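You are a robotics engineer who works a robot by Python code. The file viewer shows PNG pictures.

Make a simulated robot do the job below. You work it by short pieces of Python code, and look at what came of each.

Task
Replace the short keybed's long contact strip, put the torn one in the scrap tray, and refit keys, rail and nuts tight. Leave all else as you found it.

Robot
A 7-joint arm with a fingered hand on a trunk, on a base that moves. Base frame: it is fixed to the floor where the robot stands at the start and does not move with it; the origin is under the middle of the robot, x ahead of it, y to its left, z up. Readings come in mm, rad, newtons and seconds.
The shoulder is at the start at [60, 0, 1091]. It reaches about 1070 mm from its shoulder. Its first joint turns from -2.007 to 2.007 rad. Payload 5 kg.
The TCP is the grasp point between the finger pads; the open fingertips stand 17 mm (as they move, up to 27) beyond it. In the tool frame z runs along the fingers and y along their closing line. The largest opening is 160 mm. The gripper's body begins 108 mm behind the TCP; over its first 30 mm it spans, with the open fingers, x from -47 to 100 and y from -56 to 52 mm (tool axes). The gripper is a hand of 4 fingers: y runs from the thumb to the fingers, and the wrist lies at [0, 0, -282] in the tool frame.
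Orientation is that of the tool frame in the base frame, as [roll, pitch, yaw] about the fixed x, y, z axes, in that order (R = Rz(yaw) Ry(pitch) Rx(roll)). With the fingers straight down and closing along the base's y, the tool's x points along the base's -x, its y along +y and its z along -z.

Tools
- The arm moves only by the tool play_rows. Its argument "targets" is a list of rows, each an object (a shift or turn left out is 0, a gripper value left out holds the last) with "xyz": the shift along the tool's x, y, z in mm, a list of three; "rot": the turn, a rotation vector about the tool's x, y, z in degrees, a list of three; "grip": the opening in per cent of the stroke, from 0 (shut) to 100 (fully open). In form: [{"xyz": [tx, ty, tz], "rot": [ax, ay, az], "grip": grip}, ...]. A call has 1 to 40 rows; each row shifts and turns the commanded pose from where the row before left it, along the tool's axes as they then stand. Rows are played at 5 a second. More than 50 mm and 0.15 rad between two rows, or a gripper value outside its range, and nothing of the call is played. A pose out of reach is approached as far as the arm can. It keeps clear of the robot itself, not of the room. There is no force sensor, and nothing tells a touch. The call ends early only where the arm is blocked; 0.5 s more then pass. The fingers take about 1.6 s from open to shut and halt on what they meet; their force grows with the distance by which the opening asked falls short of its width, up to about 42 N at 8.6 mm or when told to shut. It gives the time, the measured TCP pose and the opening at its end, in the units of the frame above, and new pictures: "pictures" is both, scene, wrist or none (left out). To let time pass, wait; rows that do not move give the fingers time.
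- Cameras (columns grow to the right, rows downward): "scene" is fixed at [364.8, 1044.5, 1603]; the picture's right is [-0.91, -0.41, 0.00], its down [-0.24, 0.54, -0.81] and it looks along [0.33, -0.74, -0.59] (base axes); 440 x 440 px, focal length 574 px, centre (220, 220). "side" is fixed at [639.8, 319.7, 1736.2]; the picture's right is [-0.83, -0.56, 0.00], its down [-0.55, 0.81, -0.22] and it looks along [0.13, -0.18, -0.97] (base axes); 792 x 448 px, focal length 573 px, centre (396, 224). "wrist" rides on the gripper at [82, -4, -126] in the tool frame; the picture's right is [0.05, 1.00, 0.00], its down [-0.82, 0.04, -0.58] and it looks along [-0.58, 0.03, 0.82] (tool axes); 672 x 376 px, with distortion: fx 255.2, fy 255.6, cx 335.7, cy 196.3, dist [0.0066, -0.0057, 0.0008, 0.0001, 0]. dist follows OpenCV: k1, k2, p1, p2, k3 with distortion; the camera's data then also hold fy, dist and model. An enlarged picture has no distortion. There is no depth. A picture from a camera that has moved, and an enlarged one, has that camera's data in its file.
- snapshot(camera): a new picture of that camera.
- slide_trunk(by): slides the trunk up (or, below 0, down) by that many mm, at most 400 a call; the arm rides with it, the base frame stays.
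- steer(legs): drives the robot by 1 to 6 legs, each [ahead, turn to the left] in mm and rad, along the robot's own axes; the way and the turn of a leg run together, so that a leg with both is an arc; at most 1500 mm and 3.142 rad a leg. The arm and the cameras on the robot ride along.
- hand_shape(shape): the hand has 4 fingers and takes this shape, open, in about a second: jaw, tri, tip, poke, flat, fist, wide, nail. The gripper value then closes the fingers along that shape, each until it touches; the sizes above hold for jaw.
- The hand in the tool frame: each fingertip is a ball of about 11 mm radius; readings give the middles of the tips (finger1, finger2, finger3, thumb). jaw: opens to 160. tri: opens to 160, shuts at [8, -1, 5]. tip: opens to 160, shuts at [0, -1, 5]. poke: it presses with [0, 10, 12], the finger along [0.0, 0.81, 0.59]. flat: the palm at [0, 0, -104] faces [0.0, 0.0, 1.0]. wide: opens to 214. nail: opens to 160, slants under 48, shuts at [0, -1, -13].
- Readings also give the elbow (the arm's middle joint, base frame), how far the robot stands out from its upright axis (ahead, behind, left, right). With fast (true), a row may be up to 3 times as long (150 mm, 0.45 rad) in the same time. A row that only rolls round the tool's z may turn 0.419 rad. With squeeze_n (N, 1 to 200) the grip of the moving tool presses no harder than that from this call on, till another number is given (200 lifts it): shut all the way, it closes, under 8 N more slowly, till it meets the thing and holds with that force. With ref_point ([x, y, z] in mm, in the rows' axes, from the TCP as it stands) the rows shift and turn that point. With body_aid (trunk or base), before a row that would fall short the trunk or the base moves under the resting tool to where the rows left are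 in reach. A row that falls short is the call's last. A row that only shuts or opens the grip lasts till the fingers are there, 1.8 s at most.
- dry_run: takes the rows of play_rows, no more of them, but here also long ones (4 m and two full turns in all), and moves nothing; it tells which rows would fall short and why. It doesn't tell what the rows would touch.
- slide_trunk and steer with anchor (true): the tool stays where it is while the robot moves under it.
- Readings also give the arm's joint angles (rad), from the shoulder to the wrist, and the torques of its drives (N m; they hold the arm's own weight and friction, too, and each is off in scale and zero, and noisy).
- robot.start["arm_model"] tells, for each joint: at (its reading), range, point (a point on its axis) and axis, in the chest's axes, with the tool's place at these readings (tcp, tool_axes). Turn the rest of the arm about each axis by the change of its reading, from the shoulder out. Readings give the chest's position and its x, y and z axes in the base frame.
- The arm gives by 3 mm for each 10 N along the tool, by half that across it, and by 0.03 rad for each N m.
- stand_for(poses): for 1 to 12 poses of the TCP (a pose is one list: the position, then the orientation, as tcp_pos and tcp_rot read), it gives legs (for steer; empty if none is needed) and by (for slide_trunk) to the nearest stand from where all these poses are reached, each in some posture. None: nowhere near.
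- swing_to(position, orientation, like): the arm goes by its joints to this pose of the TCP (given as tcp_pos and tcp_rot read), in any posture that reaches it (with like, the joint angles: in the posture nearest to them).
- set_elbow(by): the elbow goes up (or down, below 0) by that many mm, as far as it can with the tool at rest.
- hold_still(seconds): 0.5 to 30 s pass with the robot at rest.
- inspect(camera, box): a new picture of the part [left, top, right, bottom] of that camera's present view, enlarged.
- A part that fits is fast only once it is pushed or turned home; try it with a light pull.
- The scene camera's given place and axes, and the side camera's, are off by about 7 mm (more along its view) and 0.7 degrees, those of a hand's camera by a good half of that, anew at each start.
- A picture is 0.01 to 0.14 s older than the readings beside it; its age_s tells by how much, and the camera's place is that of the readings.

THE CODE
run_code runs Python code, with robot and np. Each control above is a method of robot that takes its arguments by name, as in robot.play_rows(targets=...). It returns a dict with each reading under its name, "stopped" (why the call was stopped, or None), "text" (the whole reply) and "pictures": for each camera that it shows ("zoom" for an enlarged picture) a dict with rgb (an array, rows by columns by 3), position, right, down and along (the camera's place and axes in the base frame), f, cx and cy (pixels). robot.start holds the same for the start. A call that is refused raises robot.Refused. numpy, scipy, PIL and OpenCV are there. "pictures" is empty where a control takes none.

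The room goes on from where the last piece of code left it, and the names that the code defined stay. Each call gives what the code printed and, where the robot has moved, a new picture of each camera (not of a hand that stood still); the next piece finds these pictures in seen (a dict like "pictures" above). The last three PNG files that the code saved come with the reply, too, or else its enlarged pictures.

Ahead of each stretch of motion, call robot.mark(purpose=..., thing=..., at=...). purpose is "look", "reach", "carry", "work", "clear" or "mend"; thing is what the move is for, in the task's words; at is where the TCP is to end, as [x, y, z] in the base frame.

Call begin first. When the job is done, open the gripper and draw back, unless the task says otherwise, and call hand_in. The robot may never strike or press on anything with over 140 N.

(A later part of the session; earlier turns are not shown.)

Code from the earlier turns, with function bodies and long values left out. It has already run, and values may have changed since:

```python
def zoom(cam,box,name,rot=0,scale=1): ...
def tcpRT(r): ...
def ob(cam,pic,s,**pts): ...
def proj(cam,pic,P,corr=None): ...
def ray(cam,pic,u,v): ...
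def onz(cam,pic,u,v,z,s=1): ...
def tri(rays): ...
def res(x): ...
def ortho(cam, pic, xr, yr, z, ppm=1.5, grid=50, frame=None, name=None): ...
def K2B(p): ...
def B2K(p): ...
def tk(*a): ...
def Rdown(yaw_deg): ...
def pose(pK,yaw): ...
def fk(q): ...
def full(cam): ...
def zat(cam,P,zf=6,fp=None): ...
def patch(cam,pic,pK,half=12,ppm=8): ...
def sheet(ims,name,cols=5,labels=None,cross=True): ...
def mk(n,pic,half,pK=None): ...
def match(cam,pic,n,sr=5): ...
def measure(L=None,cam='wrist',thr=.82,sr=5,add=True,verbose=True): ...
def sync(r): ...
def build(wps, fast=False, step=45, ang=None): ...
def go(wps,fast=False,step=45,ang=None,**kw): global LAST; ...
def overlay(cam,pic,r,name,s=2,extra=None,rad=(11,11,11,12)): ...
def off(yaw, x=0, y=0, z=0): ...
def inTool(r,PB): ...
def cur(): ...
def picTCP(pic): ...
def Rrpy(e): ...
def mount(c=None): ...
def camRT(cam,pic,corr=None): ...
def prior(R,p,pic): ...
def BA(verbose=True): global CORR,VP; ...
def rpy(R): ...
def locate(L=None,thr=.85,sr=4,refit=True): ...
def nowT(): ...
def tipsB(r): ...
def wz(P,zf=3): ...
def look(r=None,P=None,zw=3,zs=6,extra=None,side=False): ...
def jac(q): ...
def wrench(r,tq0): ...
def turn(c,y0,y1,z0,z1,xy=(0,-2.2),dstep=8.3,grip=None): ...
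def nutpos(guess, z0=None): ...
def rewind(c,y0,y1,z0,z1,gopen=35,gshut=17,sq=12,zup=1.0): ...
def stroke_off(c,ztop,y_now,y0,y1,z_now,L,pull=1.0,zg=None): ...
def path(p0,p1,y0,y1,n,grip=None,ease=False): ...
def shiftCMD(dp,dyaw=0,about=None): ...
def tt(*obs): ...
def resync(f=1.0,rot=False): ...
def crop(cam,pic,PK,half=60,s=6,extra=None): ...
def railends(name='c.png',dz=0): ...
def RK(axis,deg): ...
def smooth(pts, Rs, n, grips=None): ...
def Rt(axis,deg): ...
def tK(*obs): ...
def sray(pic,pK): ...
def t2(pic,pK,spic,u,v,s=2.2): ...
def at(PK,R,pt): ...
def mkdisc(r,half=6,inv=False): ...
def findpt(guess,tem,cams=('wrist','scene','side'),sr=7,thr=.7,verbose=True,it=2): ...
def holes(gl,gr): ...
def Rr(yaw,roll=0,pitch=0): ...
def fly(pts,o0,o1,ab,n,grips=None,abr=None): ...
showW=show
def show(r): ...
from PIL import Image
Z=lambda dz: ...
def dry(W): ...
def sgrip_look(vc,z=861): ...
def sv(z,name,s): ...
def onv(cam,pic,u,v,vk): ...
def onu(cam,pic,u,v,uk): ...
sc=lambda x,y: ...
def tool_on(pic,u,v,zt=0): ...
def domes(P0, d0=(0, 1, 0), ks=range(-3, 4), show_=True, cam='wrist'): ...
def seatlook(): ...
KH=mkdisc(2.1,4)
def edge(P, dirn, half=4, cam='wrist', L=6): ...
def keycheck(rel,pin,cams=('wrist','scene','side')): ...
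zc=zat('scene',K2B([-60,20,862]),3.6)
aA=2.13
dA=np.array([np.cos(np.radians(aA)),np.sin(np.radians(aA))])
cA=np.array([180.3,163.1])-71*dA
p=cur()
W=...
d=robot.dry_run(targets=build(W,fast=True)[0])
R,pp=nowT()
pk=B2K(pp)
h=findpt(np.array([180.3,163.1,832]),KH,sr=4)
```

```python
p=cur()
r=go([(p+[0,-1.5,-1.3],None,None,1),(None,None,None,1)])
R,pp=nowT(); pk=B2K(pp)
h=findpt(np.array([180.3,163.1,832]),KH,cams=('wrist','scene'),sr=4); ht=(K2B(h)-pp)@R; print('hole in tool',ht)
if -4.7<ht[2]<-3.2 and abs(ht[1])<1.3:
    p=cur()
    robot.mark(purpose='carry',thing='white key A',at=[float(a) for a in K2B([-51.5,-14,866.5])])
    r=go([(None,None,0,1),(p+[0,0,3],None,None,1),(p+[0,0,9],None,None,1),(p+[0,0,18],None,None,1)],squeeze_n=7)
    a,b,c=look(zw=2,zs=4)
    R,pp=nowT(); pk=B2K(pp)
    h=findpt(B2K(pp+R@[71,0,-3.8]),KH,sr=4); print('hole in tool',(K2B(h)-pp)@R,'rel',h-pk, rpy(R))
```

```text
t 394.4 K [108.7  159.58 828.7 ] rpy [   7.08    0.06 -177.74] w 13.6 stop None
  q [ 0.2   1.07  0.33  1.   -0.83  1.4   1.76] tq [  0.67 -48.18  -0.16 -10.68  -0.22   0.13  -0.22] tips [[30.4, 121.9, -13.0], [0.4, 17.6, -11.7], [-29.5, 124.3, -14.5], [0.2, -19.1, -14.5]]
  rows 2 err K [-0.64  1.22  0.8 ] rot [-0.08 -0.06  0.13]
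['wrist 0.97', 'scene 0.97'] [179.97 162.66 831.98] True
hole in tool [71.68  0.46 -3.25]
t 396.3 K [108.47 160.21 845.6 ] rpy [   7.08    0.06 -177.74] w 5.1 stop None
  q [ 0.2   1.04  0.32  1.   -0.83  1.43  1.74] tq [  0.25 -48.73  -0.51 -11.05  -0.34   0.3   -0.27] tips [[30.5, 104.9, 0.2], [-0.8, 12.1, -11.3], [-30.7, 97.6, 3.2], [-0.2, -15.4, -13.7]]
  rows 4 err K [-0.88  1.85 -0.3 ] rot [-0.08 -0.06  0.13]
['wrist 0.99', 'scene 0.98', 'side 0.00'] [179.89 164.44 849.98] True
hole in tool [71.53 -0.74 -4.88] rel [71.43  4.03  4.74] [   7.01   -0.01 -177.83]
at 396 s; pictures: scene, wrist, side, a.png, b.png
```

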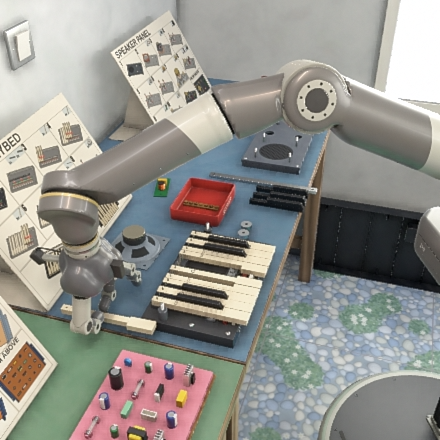

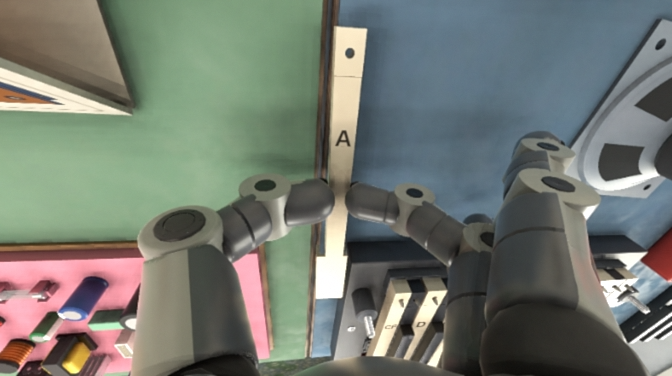

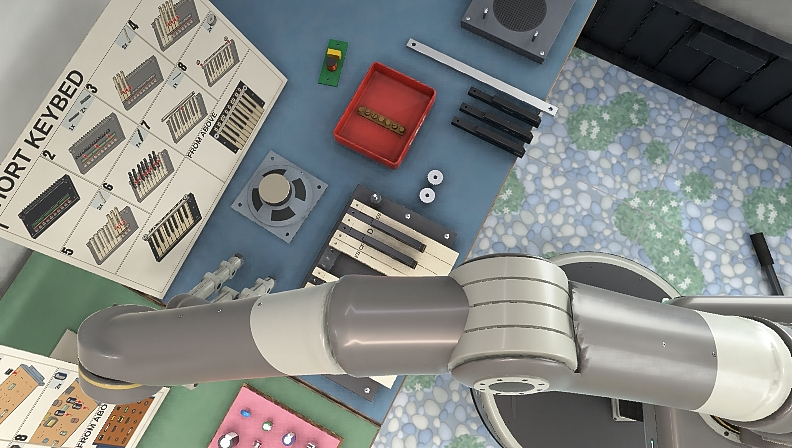

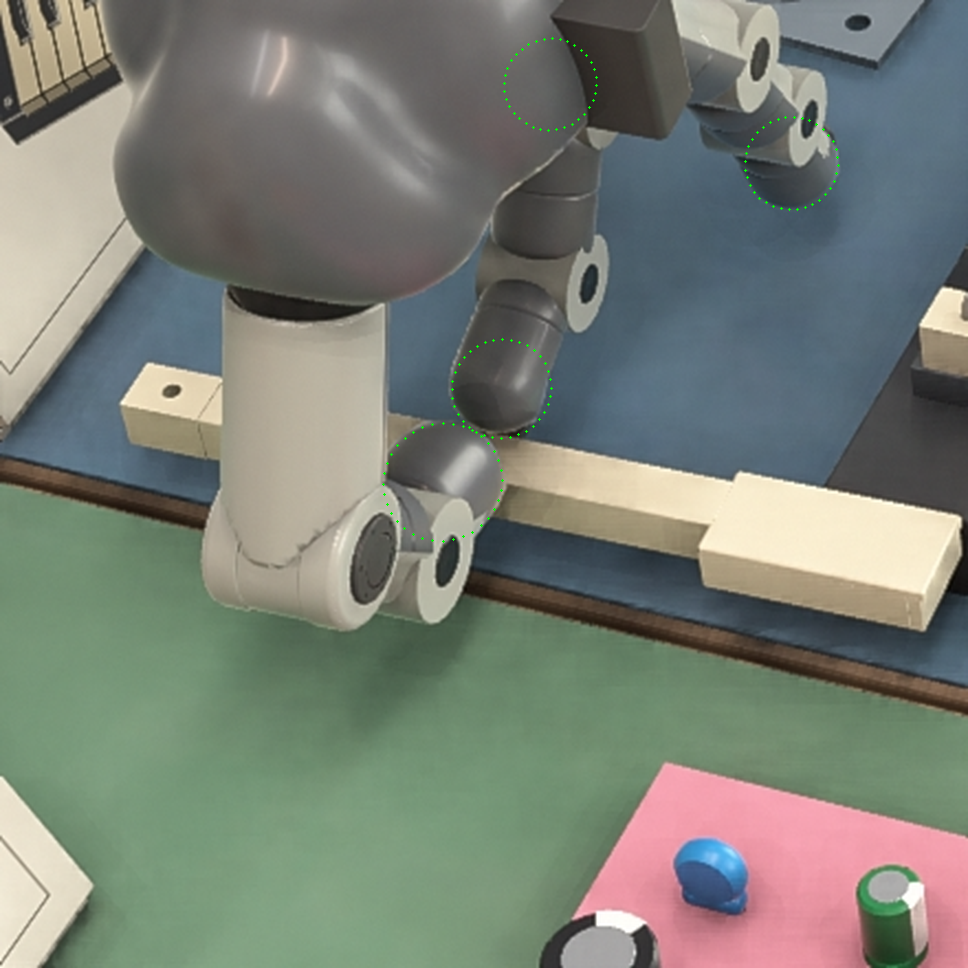

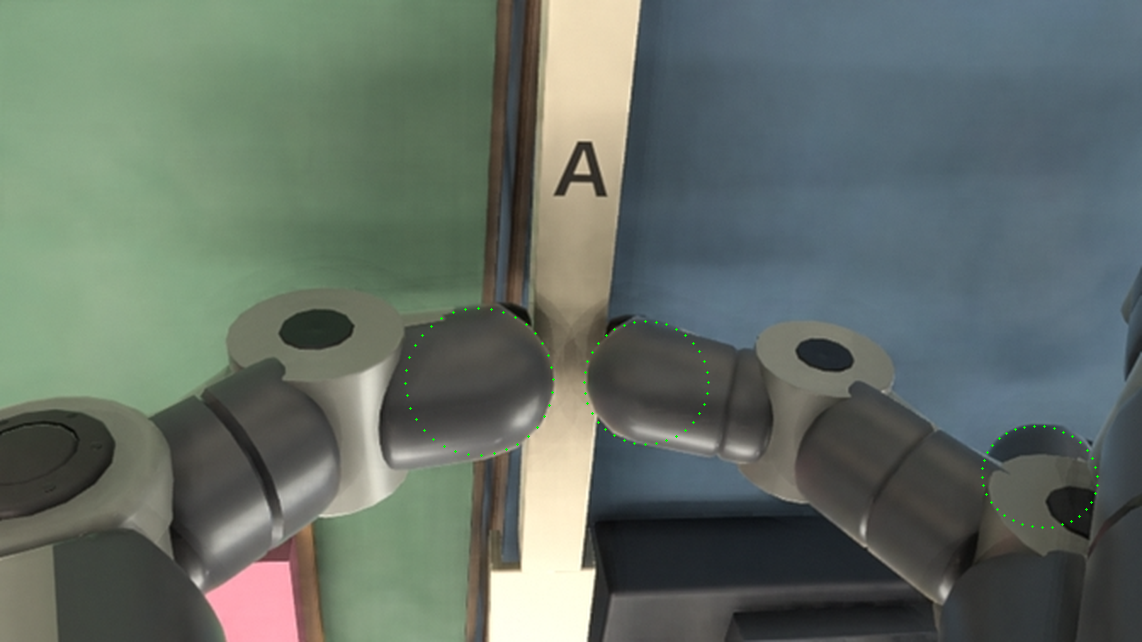

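```python
p=cur()
W=fly([p,(p[0],p[1],901),(-51.2,-16.5,899),(-51.2,-16.5,881)],(-180+aA,7,0),(-180,7,0),(0.25,0.85),18)
d=robot.dry_run(targets=build(W)[0]); print(d['text'][:200])
if 'every row' in d['text']:
    r=go(W)
    h,pk=keycheck(np.array([71.5,1.3,4.7]),(19.4,-14.1))
    zt=pk[2]+3.0
    sv(wz(K2B([-125,-12,zt]),4),'c.png',1.7)
```

```text
every row is in reach
fingertips at the last pose, as now bent (base frame): [[781.0, 149.0, 893.0], [740.0, 239.0, 893.0], [720.0, 150.0, 889.0], [737.0, 267.0, 892.0]]
t 400.3 K [-51.59 -14.99 879.8 ] rpy [   6.97    0.   -179.97] w 5.1 stop None
  q [ 0.52  0.5   0.36  1.91 -0.65  0.98  1.87] tq [  0.52 -33.52  -1.17  -9.24  -0.25   0.25  -0.21] tips [[29.9, 100.5, 3.2], [-0.8, 12.1, -11.3], [-29.7, 94.9, 3.3], [-0.2, -15.4, -13.7]]
  rows 18 err K [-0.39  1.51 -1.2 ] rot [0.03 0.   0.03]
located by ['kFR', 'tD', 'tE', 'tF', 'tG', 'tB', 'tC2', 'g9'] K [-52.17 -15.46 879.  ] rpy [   6.92   -0.07 -179.96] minus cmd [-0.97  1.04 -2.  ]
['wrist 0.93', 'scene 0.98', 'side 0.00'] [ 19.61 -13.94 883.82] True
hole [ 19.61 -13.94 883.82] rel [71.79  1.53  4.82] pin-hole [-0.21 -0.16] bottom z 872.8164257650229
at 400 s; pictures: scene, wrist, side, b.png, a.png, c.png
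```

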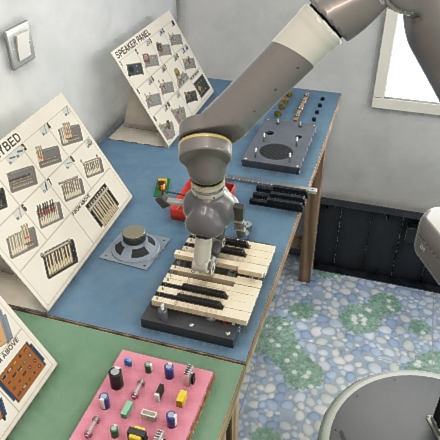

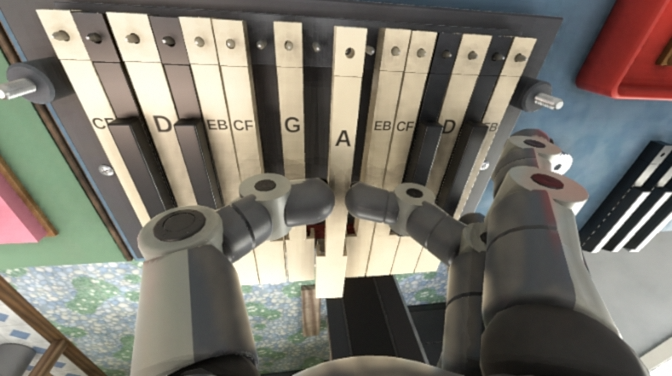

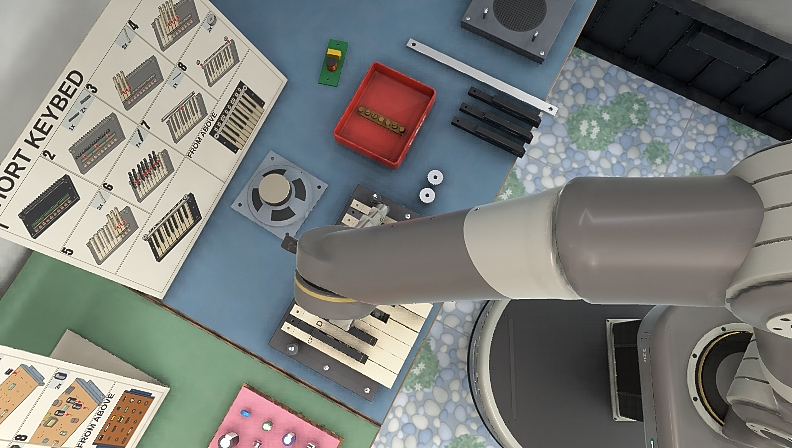

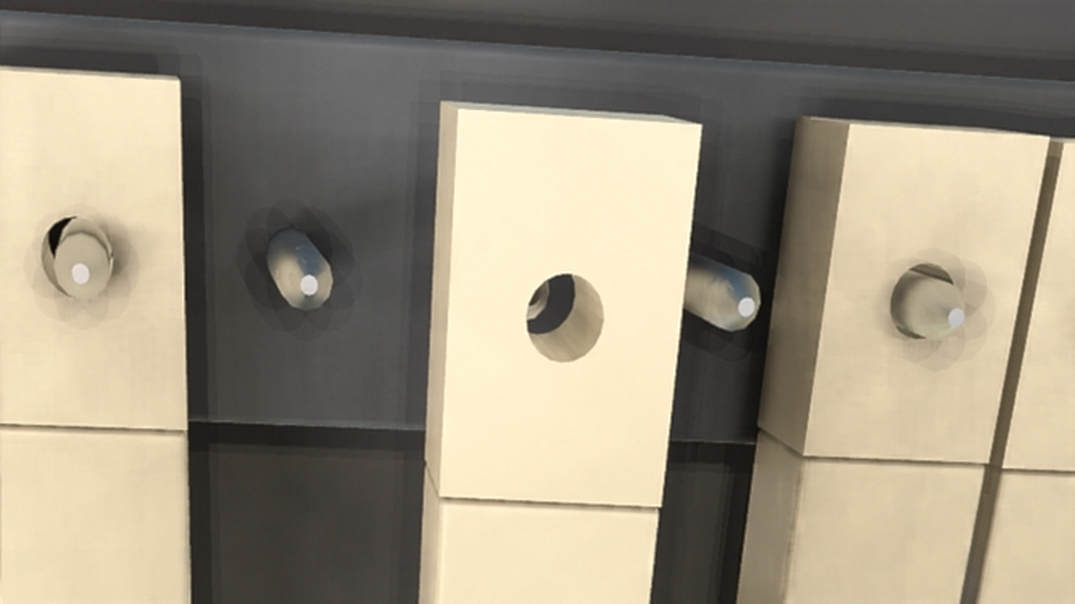

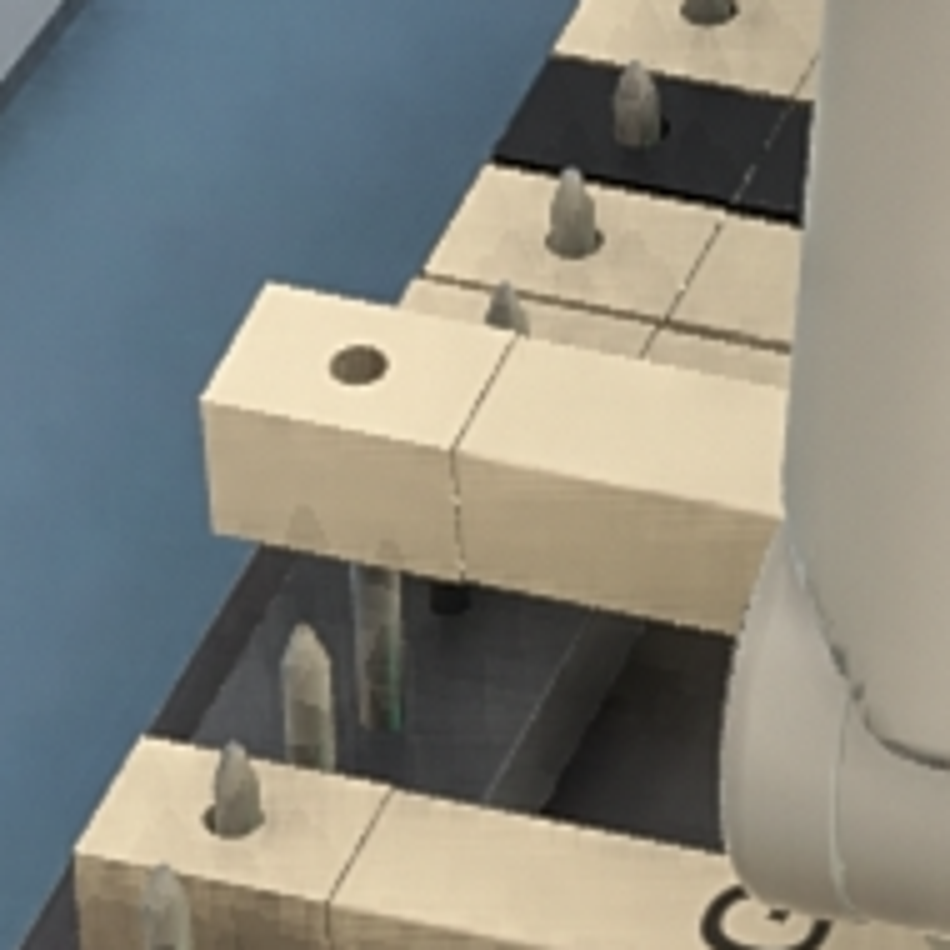

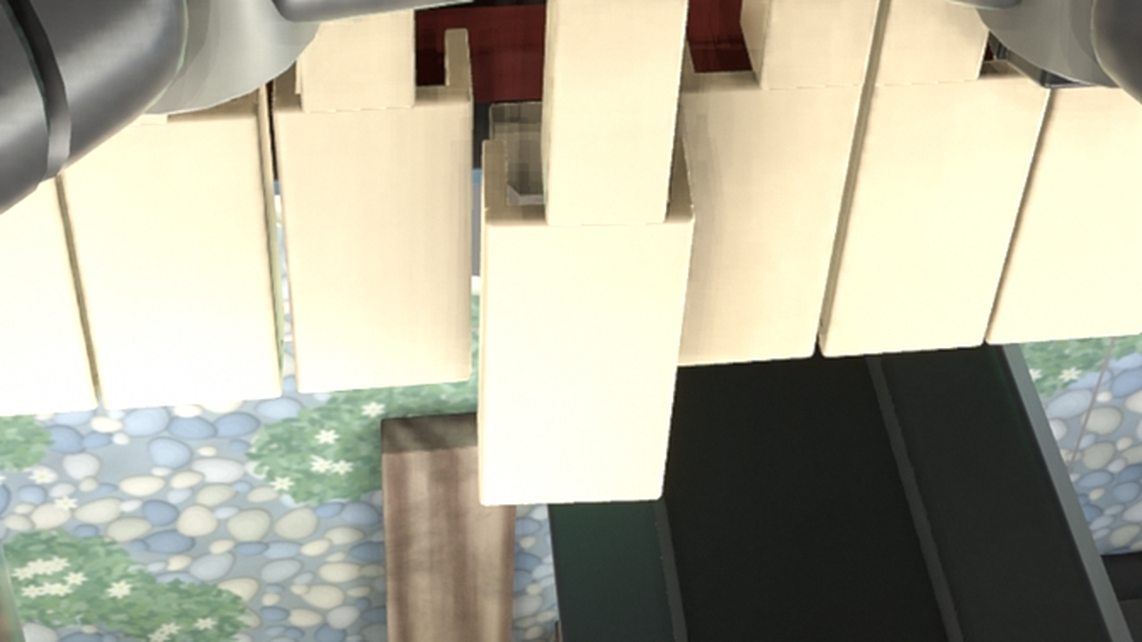

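```python
zz=wz(K2B([-125,-12,zt]),4)
print('G FR',B2K(onz('wrist',zz,469,379,863.9,1.7)),'G FL',B2K(onz('wrist',zz,298,391,863.9,1.7)),'B FR',B2K(onz('wrist',zz,815,355,863.9,1.7)),'F FR',B2K(onz('wrist',zz,281,396,863.9,1.7)))
for z in (879,880.4,882): print(z,'A FL',B2K(onz('wrist',zz,481,503,z,1.7)),'A FR',B2K(onz('wrist',zz,662,496,z,1.7)),'sh L',B2K(onz('wrist',zz,483,222,z+.8,1.7)),'sh R',B2K(onz('wrist',zz,693,219,z+.8,1.7)))
print('G sh R',B2K(onz('wrist',zz,472,100,863.9,1.7)))
zc=zat('scene',K2B([-135,-12,868]),6); sv(zc,'a.png',2.3)
```

```text
G FR [-157.02   -1.48  863.9 ] G FL [-156.99   20.21  863.9 ] B FR [-157.13  -47.24  863.9 ] F FR [-157.76   22.38  863.9 ]
879 A FL [-161.27   -2.11  879.  ] A FR [-162.89  -24.84  879.  ] sh L [-109.74   -1.61  879.8 ] sh R [-111.21  -24.32  879.8 ]
880.4 A FL [-159.14   -1.99  880.4 ] A FR [-160.74  -24.47  880.4 ] sh L [-108.16   -1.5   881.2 ] sh R [-109.62  -23.96  881.2 ]
882 A FL [-156.7    -1.86  882.  ] A FR [-158.29  -24.05  882.  ] sh L [-106.37   -1.37  882.8 ] sh R [-107.81  -23.54  882.8 ]
G sh R [-107.41   -1.38  863.9 ]
at 400 s; pictures: a.png
```

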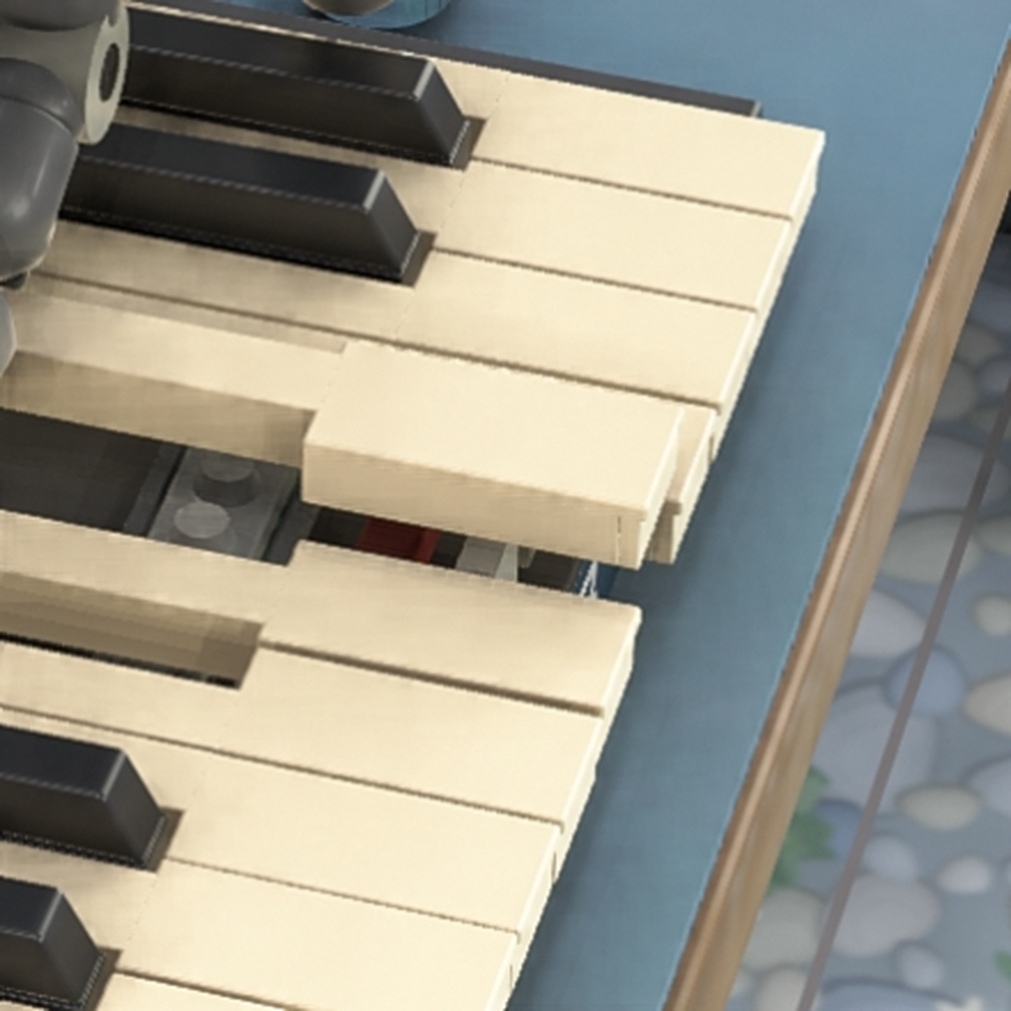

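```python
p=cur()
W=[(p+[-0.1,-0.3,-dz],None,None,1) for dz in (0.8,2.5,5,8,10.8,12.8)]
r=go(W)
locate(refit=False)
sv(wz(K2B([19.4,-14,868]),5),'b.png',1.6); sv(wz(K2B([-125,-12,868]),4),'c.png',1.7)
zc=zat('scene',K2B([-65,-12,866]),3.8); sv(zc,'a.png',2.5)
```

```text
t 401.8 K [-52.28 -15.72 868.3 ] rpy [   6.97    0.   -179.97] w 5.1 stop None
  q [ 0.51  0.52  0.35  1.91 -0.65  0.95  1.88] tq [ -0.09 -32.05  -0.76  -9.32  -0.25   0.28  -0.18] tips [[29.9, 100.5, 3.2], [-0.8, 12.1, -11.3], [-29.7, 94.9, 3.3], [-0.2, -15.4, -13.7]]
  rows 6 err K [-0.98  1.08  0.1 ] rot [0.03 0.   0.03]
located by ['kFR', 'tD', 'tE', 'tF', 'tG', 'tA', 'tB', 'tC2'] K [-51.85 -15.64 867.61] rpy [   6.96   -0.01 -179.93] minus cmd [-0.55  1.16 -0.59]
at 402 s; pictures: scene, wrist, side, b.png, c.png, a.png
```

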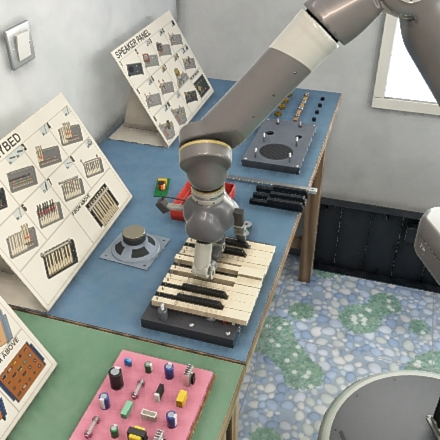

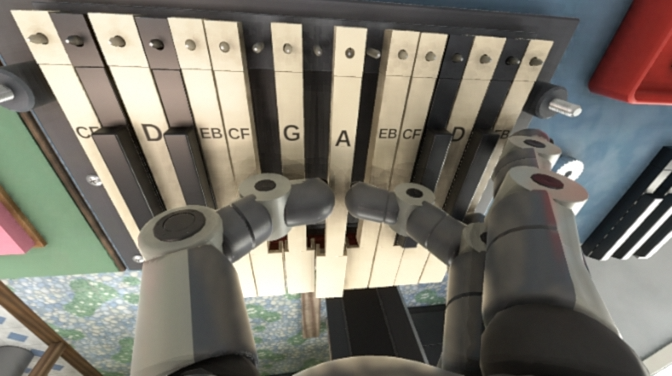

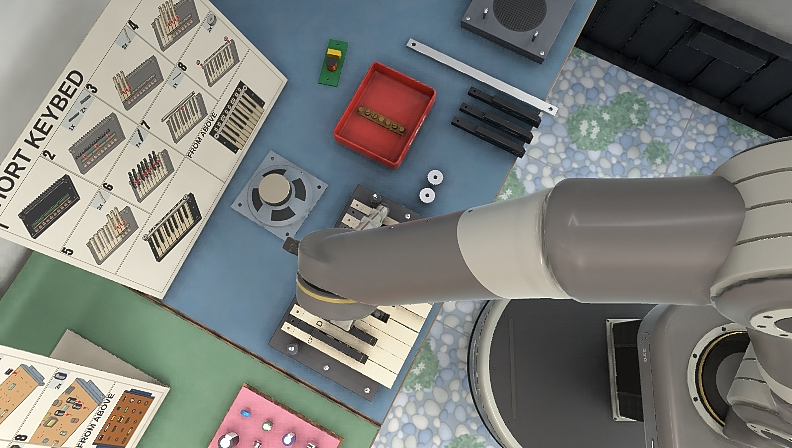

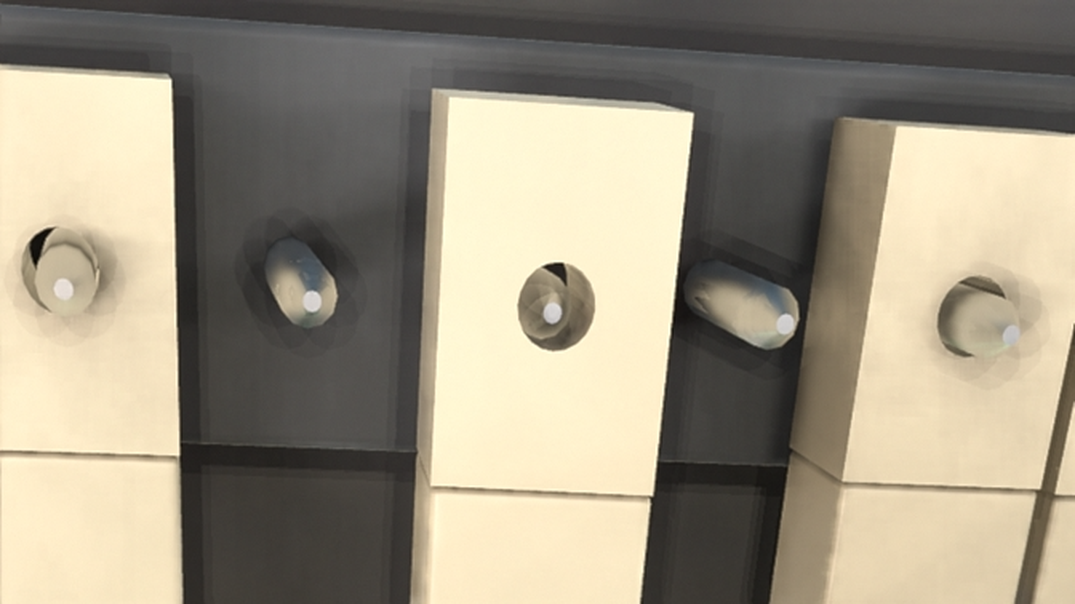

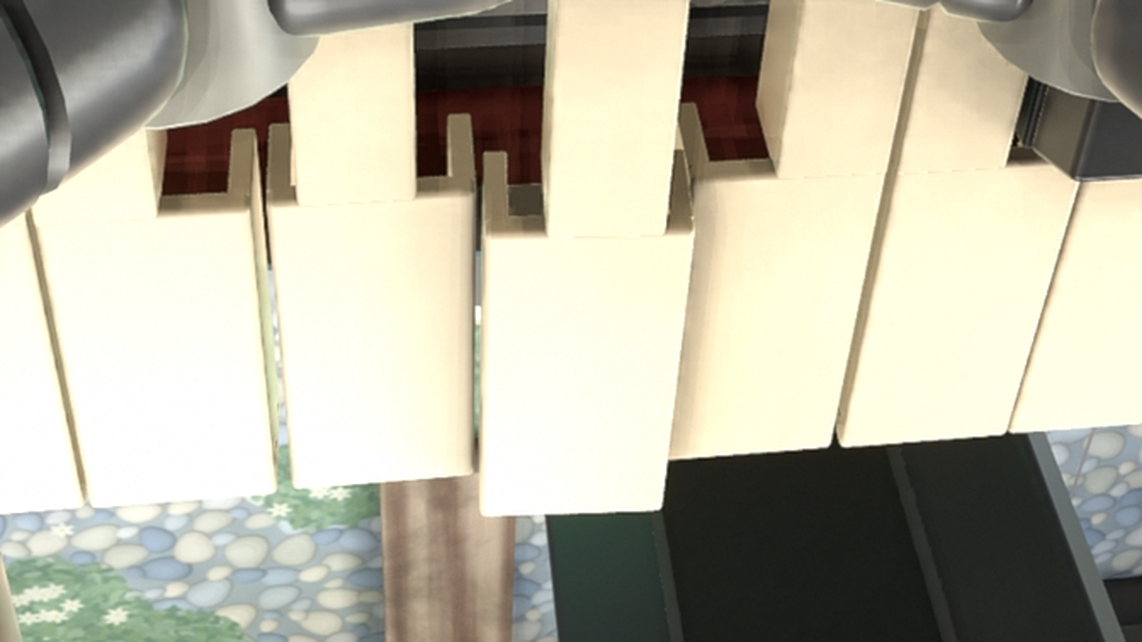

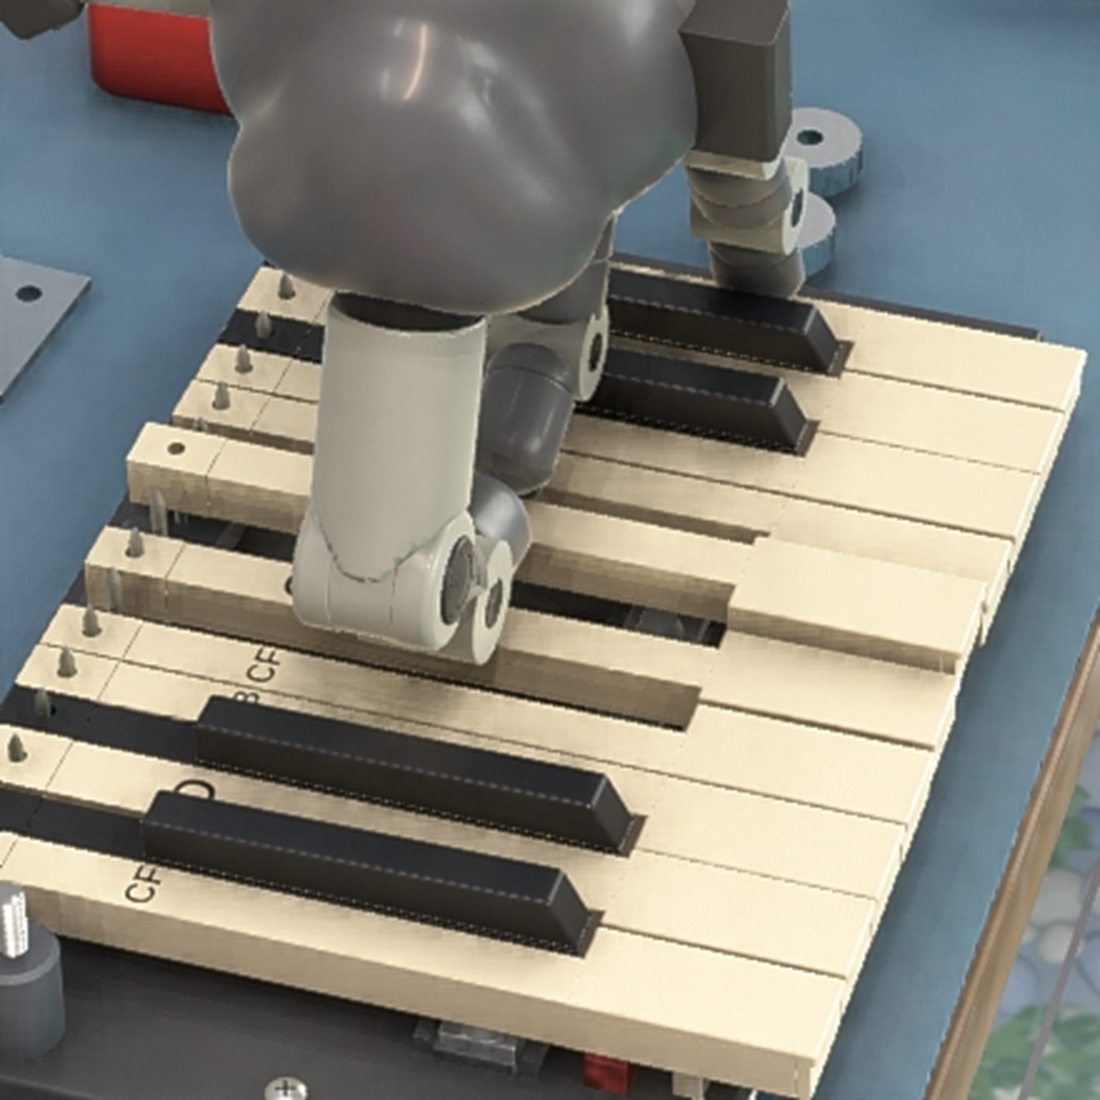

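```python
p=cur()
r=go([(p+[0,0,-0.8],None,None,1),(None,None,14,1)])
zc=zat('scene',K2B([-65,-12,866]),3.8); sv(zc,'a.png',2.5)
zs=zat('side',K2B([-110,-355,835]),4); ortho('side',zs,(-190,-35),(-430,-305),841.3,6,10,K2B,'b.png')
ortho('side',zs,(-190,-35),(-430,-305),832,6,10,K2B,'c.png')
```

```text
t 403.3 K [-51.67 -15.69 866.1 ] rpy [   6.97    0.   -179.97] w 13.9 stop None
  q [ 0.51  0.52  0.35  1.91 -0.65  0.95  1.89] tq [  0.71 -33.9   -0.61  -8.95  -0.17   0.17  -0.27] tips [[30.2, 109.4, -2.3], [0.0, 17.4, -11.6], [-29.5, 112.5, -5.1], [-0.8, -20.0, -13.9]]
  rows 2 err K [-0.37  1.11 -1.3 ] rot [0.03 0.   0.03]
at 403 s; pictures: scene, wrist, side, a.png, b.png, c.png
```

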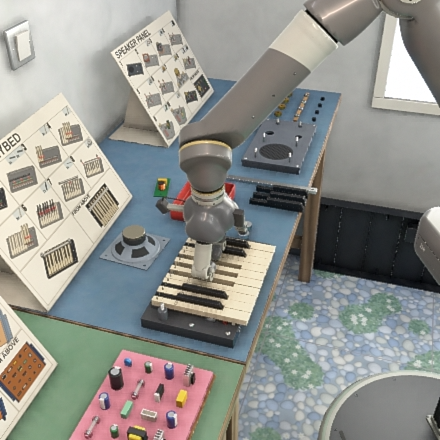

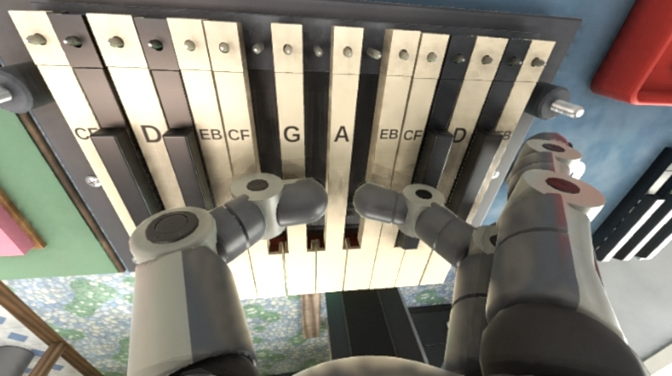

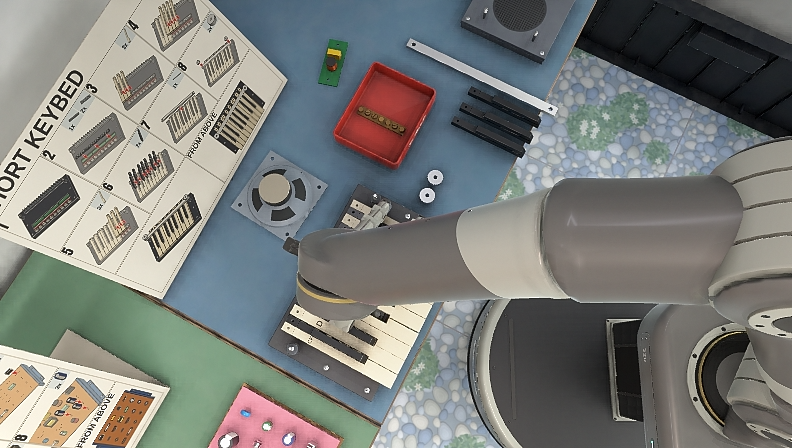

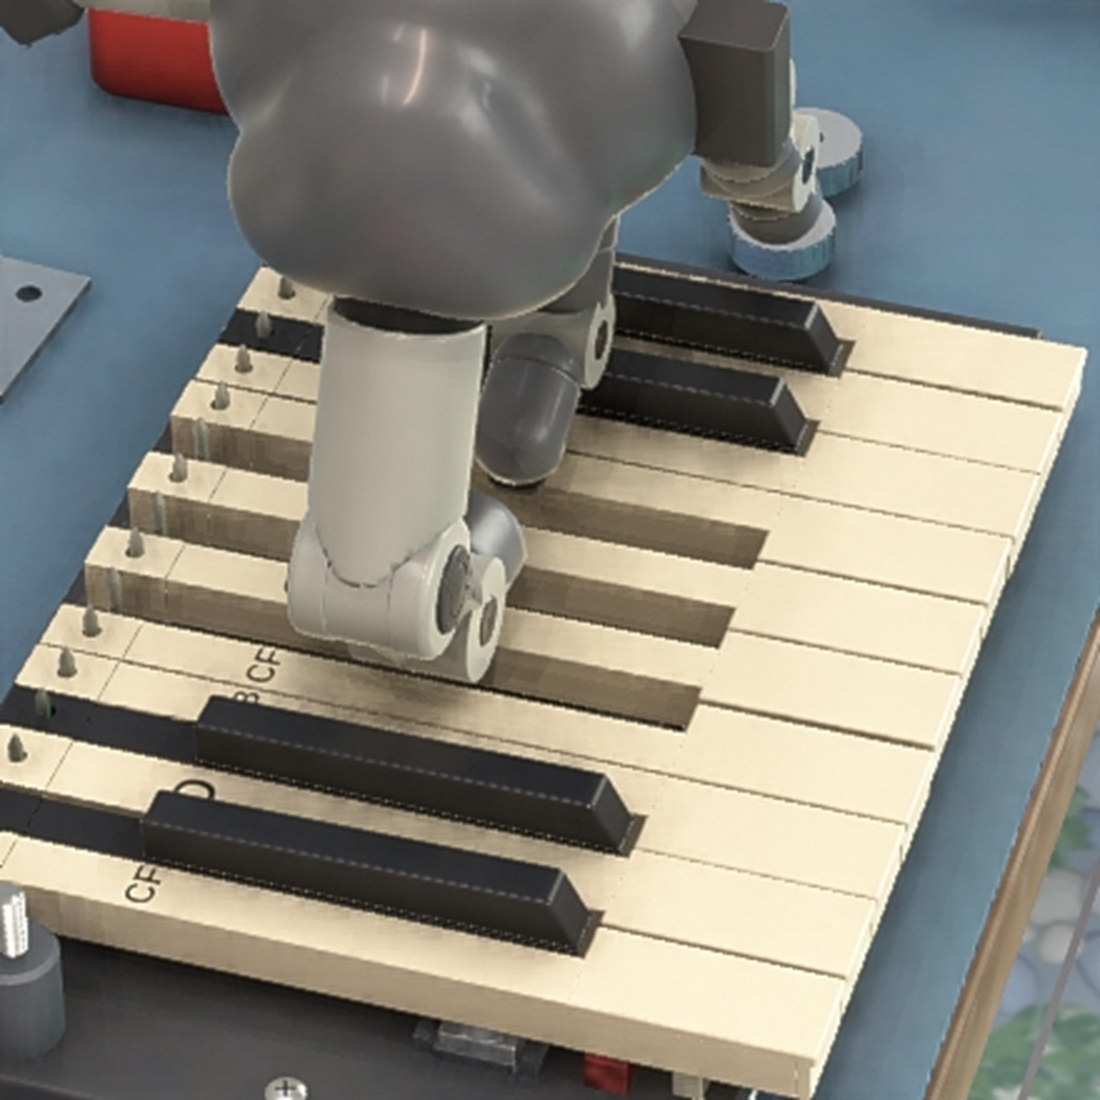

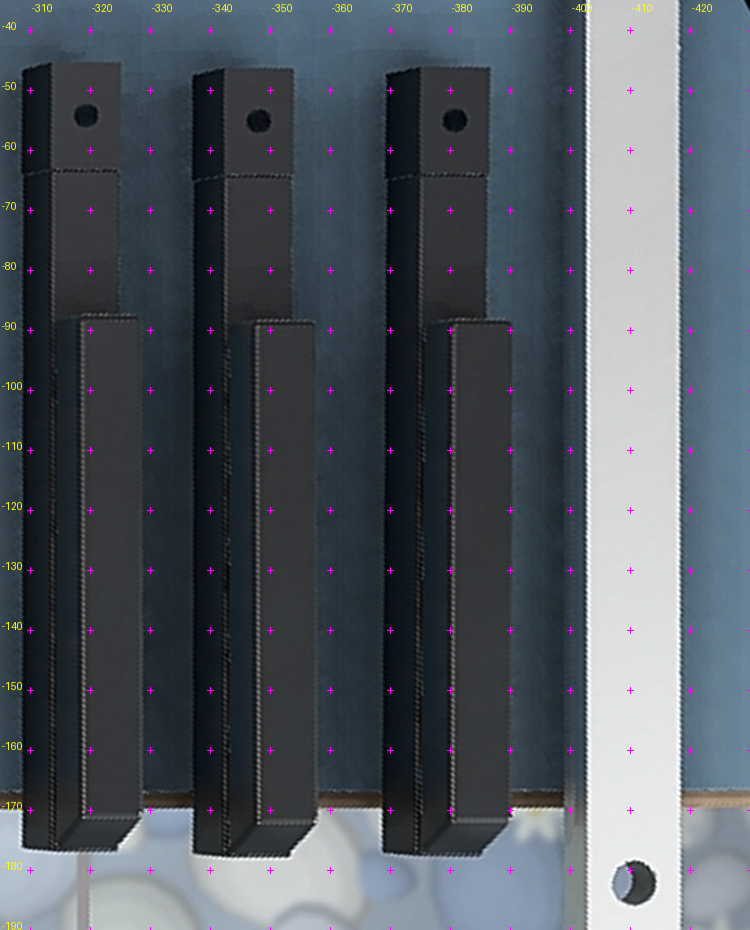

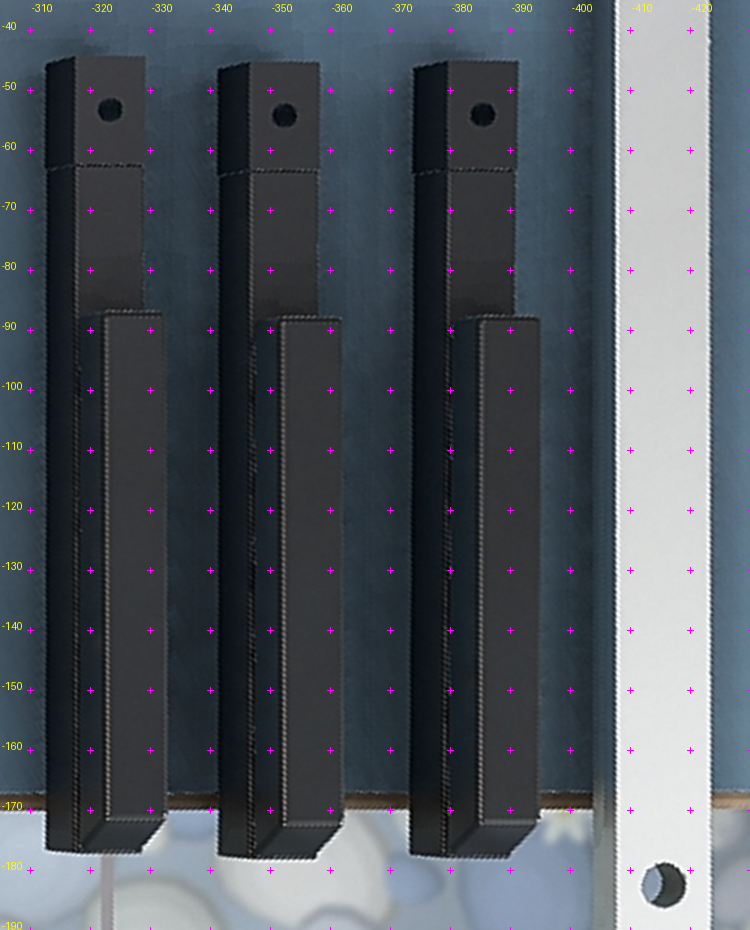

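```python
robot.mark(purpose='reach',thing='black key A#',at=[float(a) for a in K2B([-117.3,-323.9,837.8])])
p=cur()
W=fly([p,p+[-1,-5,30],(-116.6,-325,888),(-116.8,-325.1,838.3)],(-180,7,0),(-179.45,7,0),(0.1,0.8),16,grips=([0,1],[14,13]))
d=robot.dry_run(targets=build(W)[0]); print(d['text'][:200])
BH=mkdisc(2.1,4)
def blk(hg):
    R,pp=nowT(); pk=B2K(pp)
    h=findpt(np.array(hg,float),BH,sr=4,thr=.6); ht=(K2B(h)-pp)@R; print('hole in tool',ht,'rel',h-pk, rpy(R)); return h,ht
if 'every row' in d['text']:
    r=go(W)
    a,b,c=look(zw=2,zs=5)
    h,ht=blk([-53.3,-323.3,832])
```

```text
every row is in reach
fingertips at the last pose, as now bent (base frame): [[752.0, -168.0, 851.0], [711.0, -80.0, 850.0], [692.0, -179.0, 855.0], [706.0, -43.0, 848.0]]
t 407.0 K [-117.29 -323.84  836.6 ] rpy [   6.68    0.11 -179.34] w 13.0 stop None
  q [ 1.08  0.48  0.23  2.07 -0.57  0.68  1.32] tq [ -0.24 -31.68  -1.77  -7.87  -0.26   0.    -0.2 ] tips [[29.5, 125.4, -14.8], [-0.4, 15.9, -12.3], [-29.5, 124.8, -15.1], [-0.3, -19.5, -14.5]]
  rows 16 err K [-0.49  1.26 -1.7 ] rot [ 0.32 -0.11  0.11]
['wrist 0.58', 'scene 0.95', 'side 0.97'] [ -53.35 -323.46  831.74] True
hole in tool [64.21  0.07  4.5 ] rel [64.22  0.15 -4.33] [   6.71    0.12 -179.33]
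at 407 s; pictures: scene, wrist, side, a.png, b.png
```

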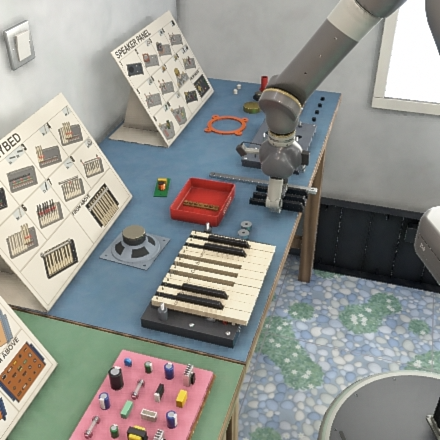

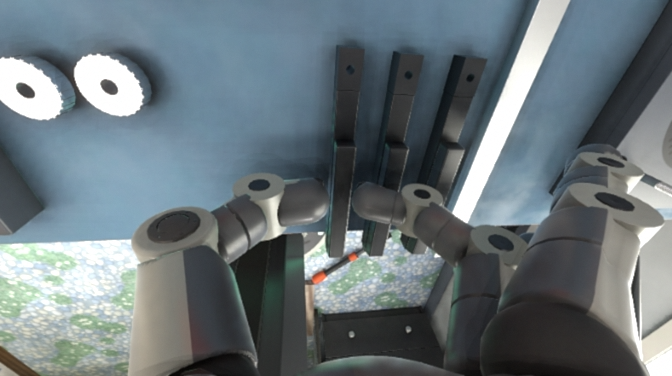

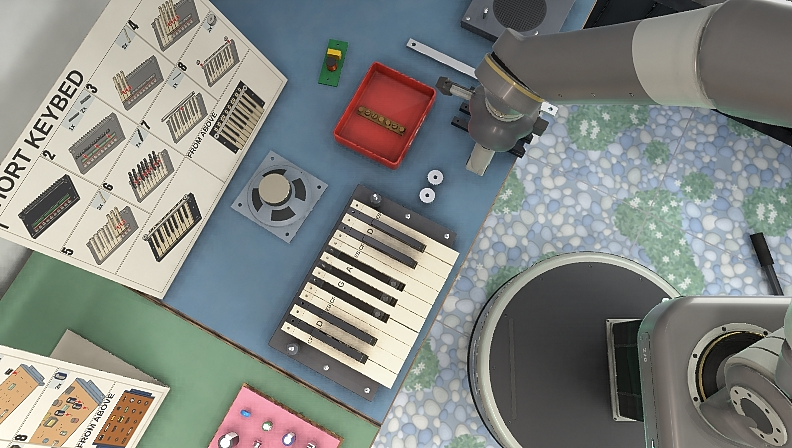

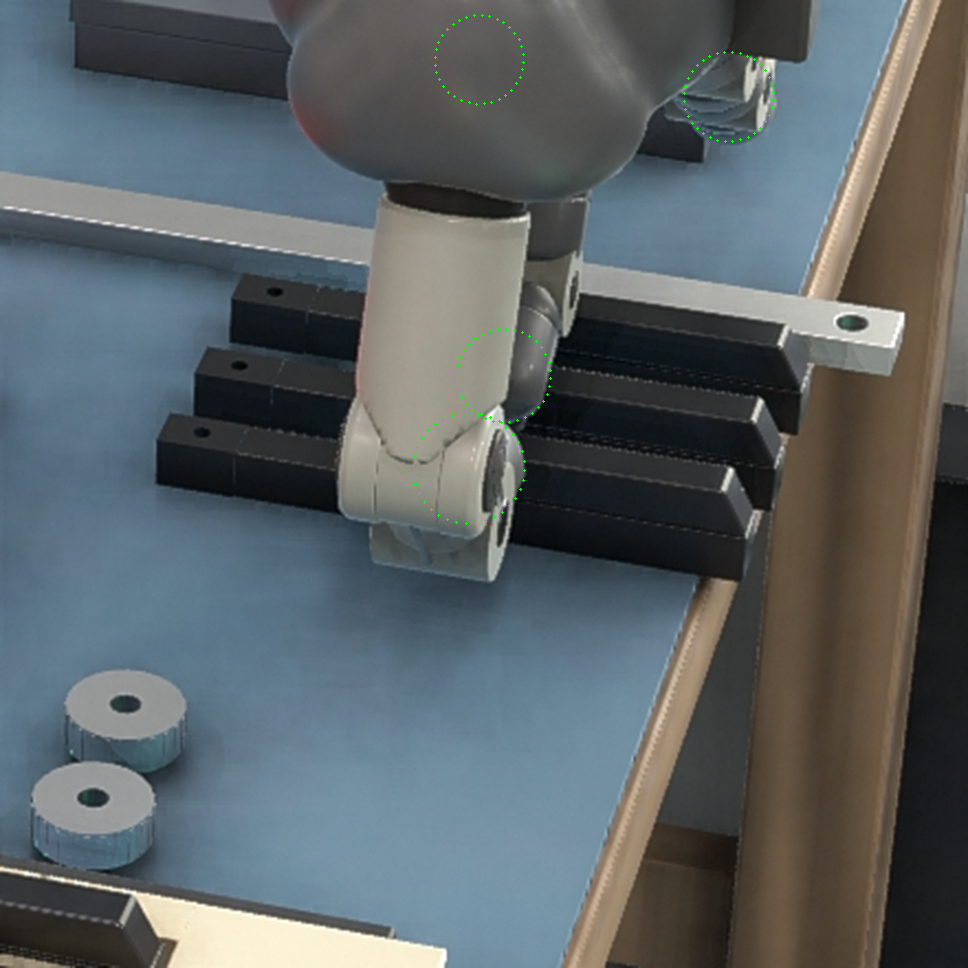

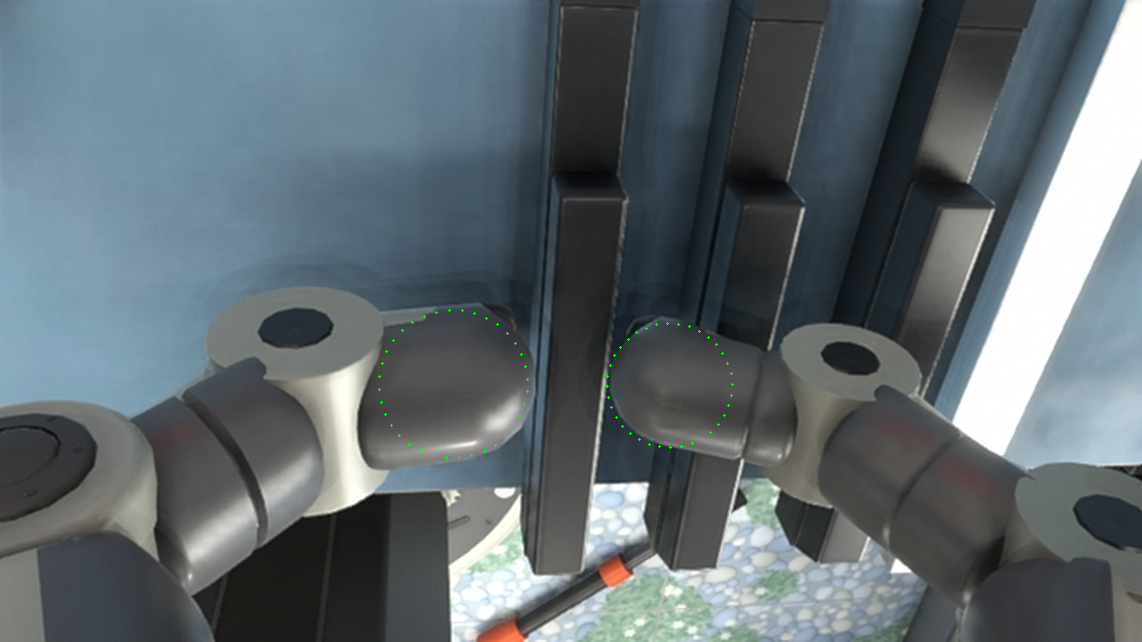

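```python
def blkzoom():
    R,pp=nowT(); Z=[]
    for pt in ([64,0,5],[30,0,-5],[-54,0,-5]):
        Z.append(wz(pp+R@np.array(pt,float),6))
    sheet([np.asarray(z['rgb']).astype(np.uint8)[:,186:486] for z in Z],'b.png',3,cross=False)
    im=Image.open('b.png'); im=Image.fromarray(np.clip((np.asarray(im)/255.)**0.6*255,0,255).astype(np.uint8)); im.resize((1350,im.height*3//2),Image.LANCZOS).save('b.png')
    return Z
Z=blkzoom()
```

```text
at 407 s; pictures: b.png
```

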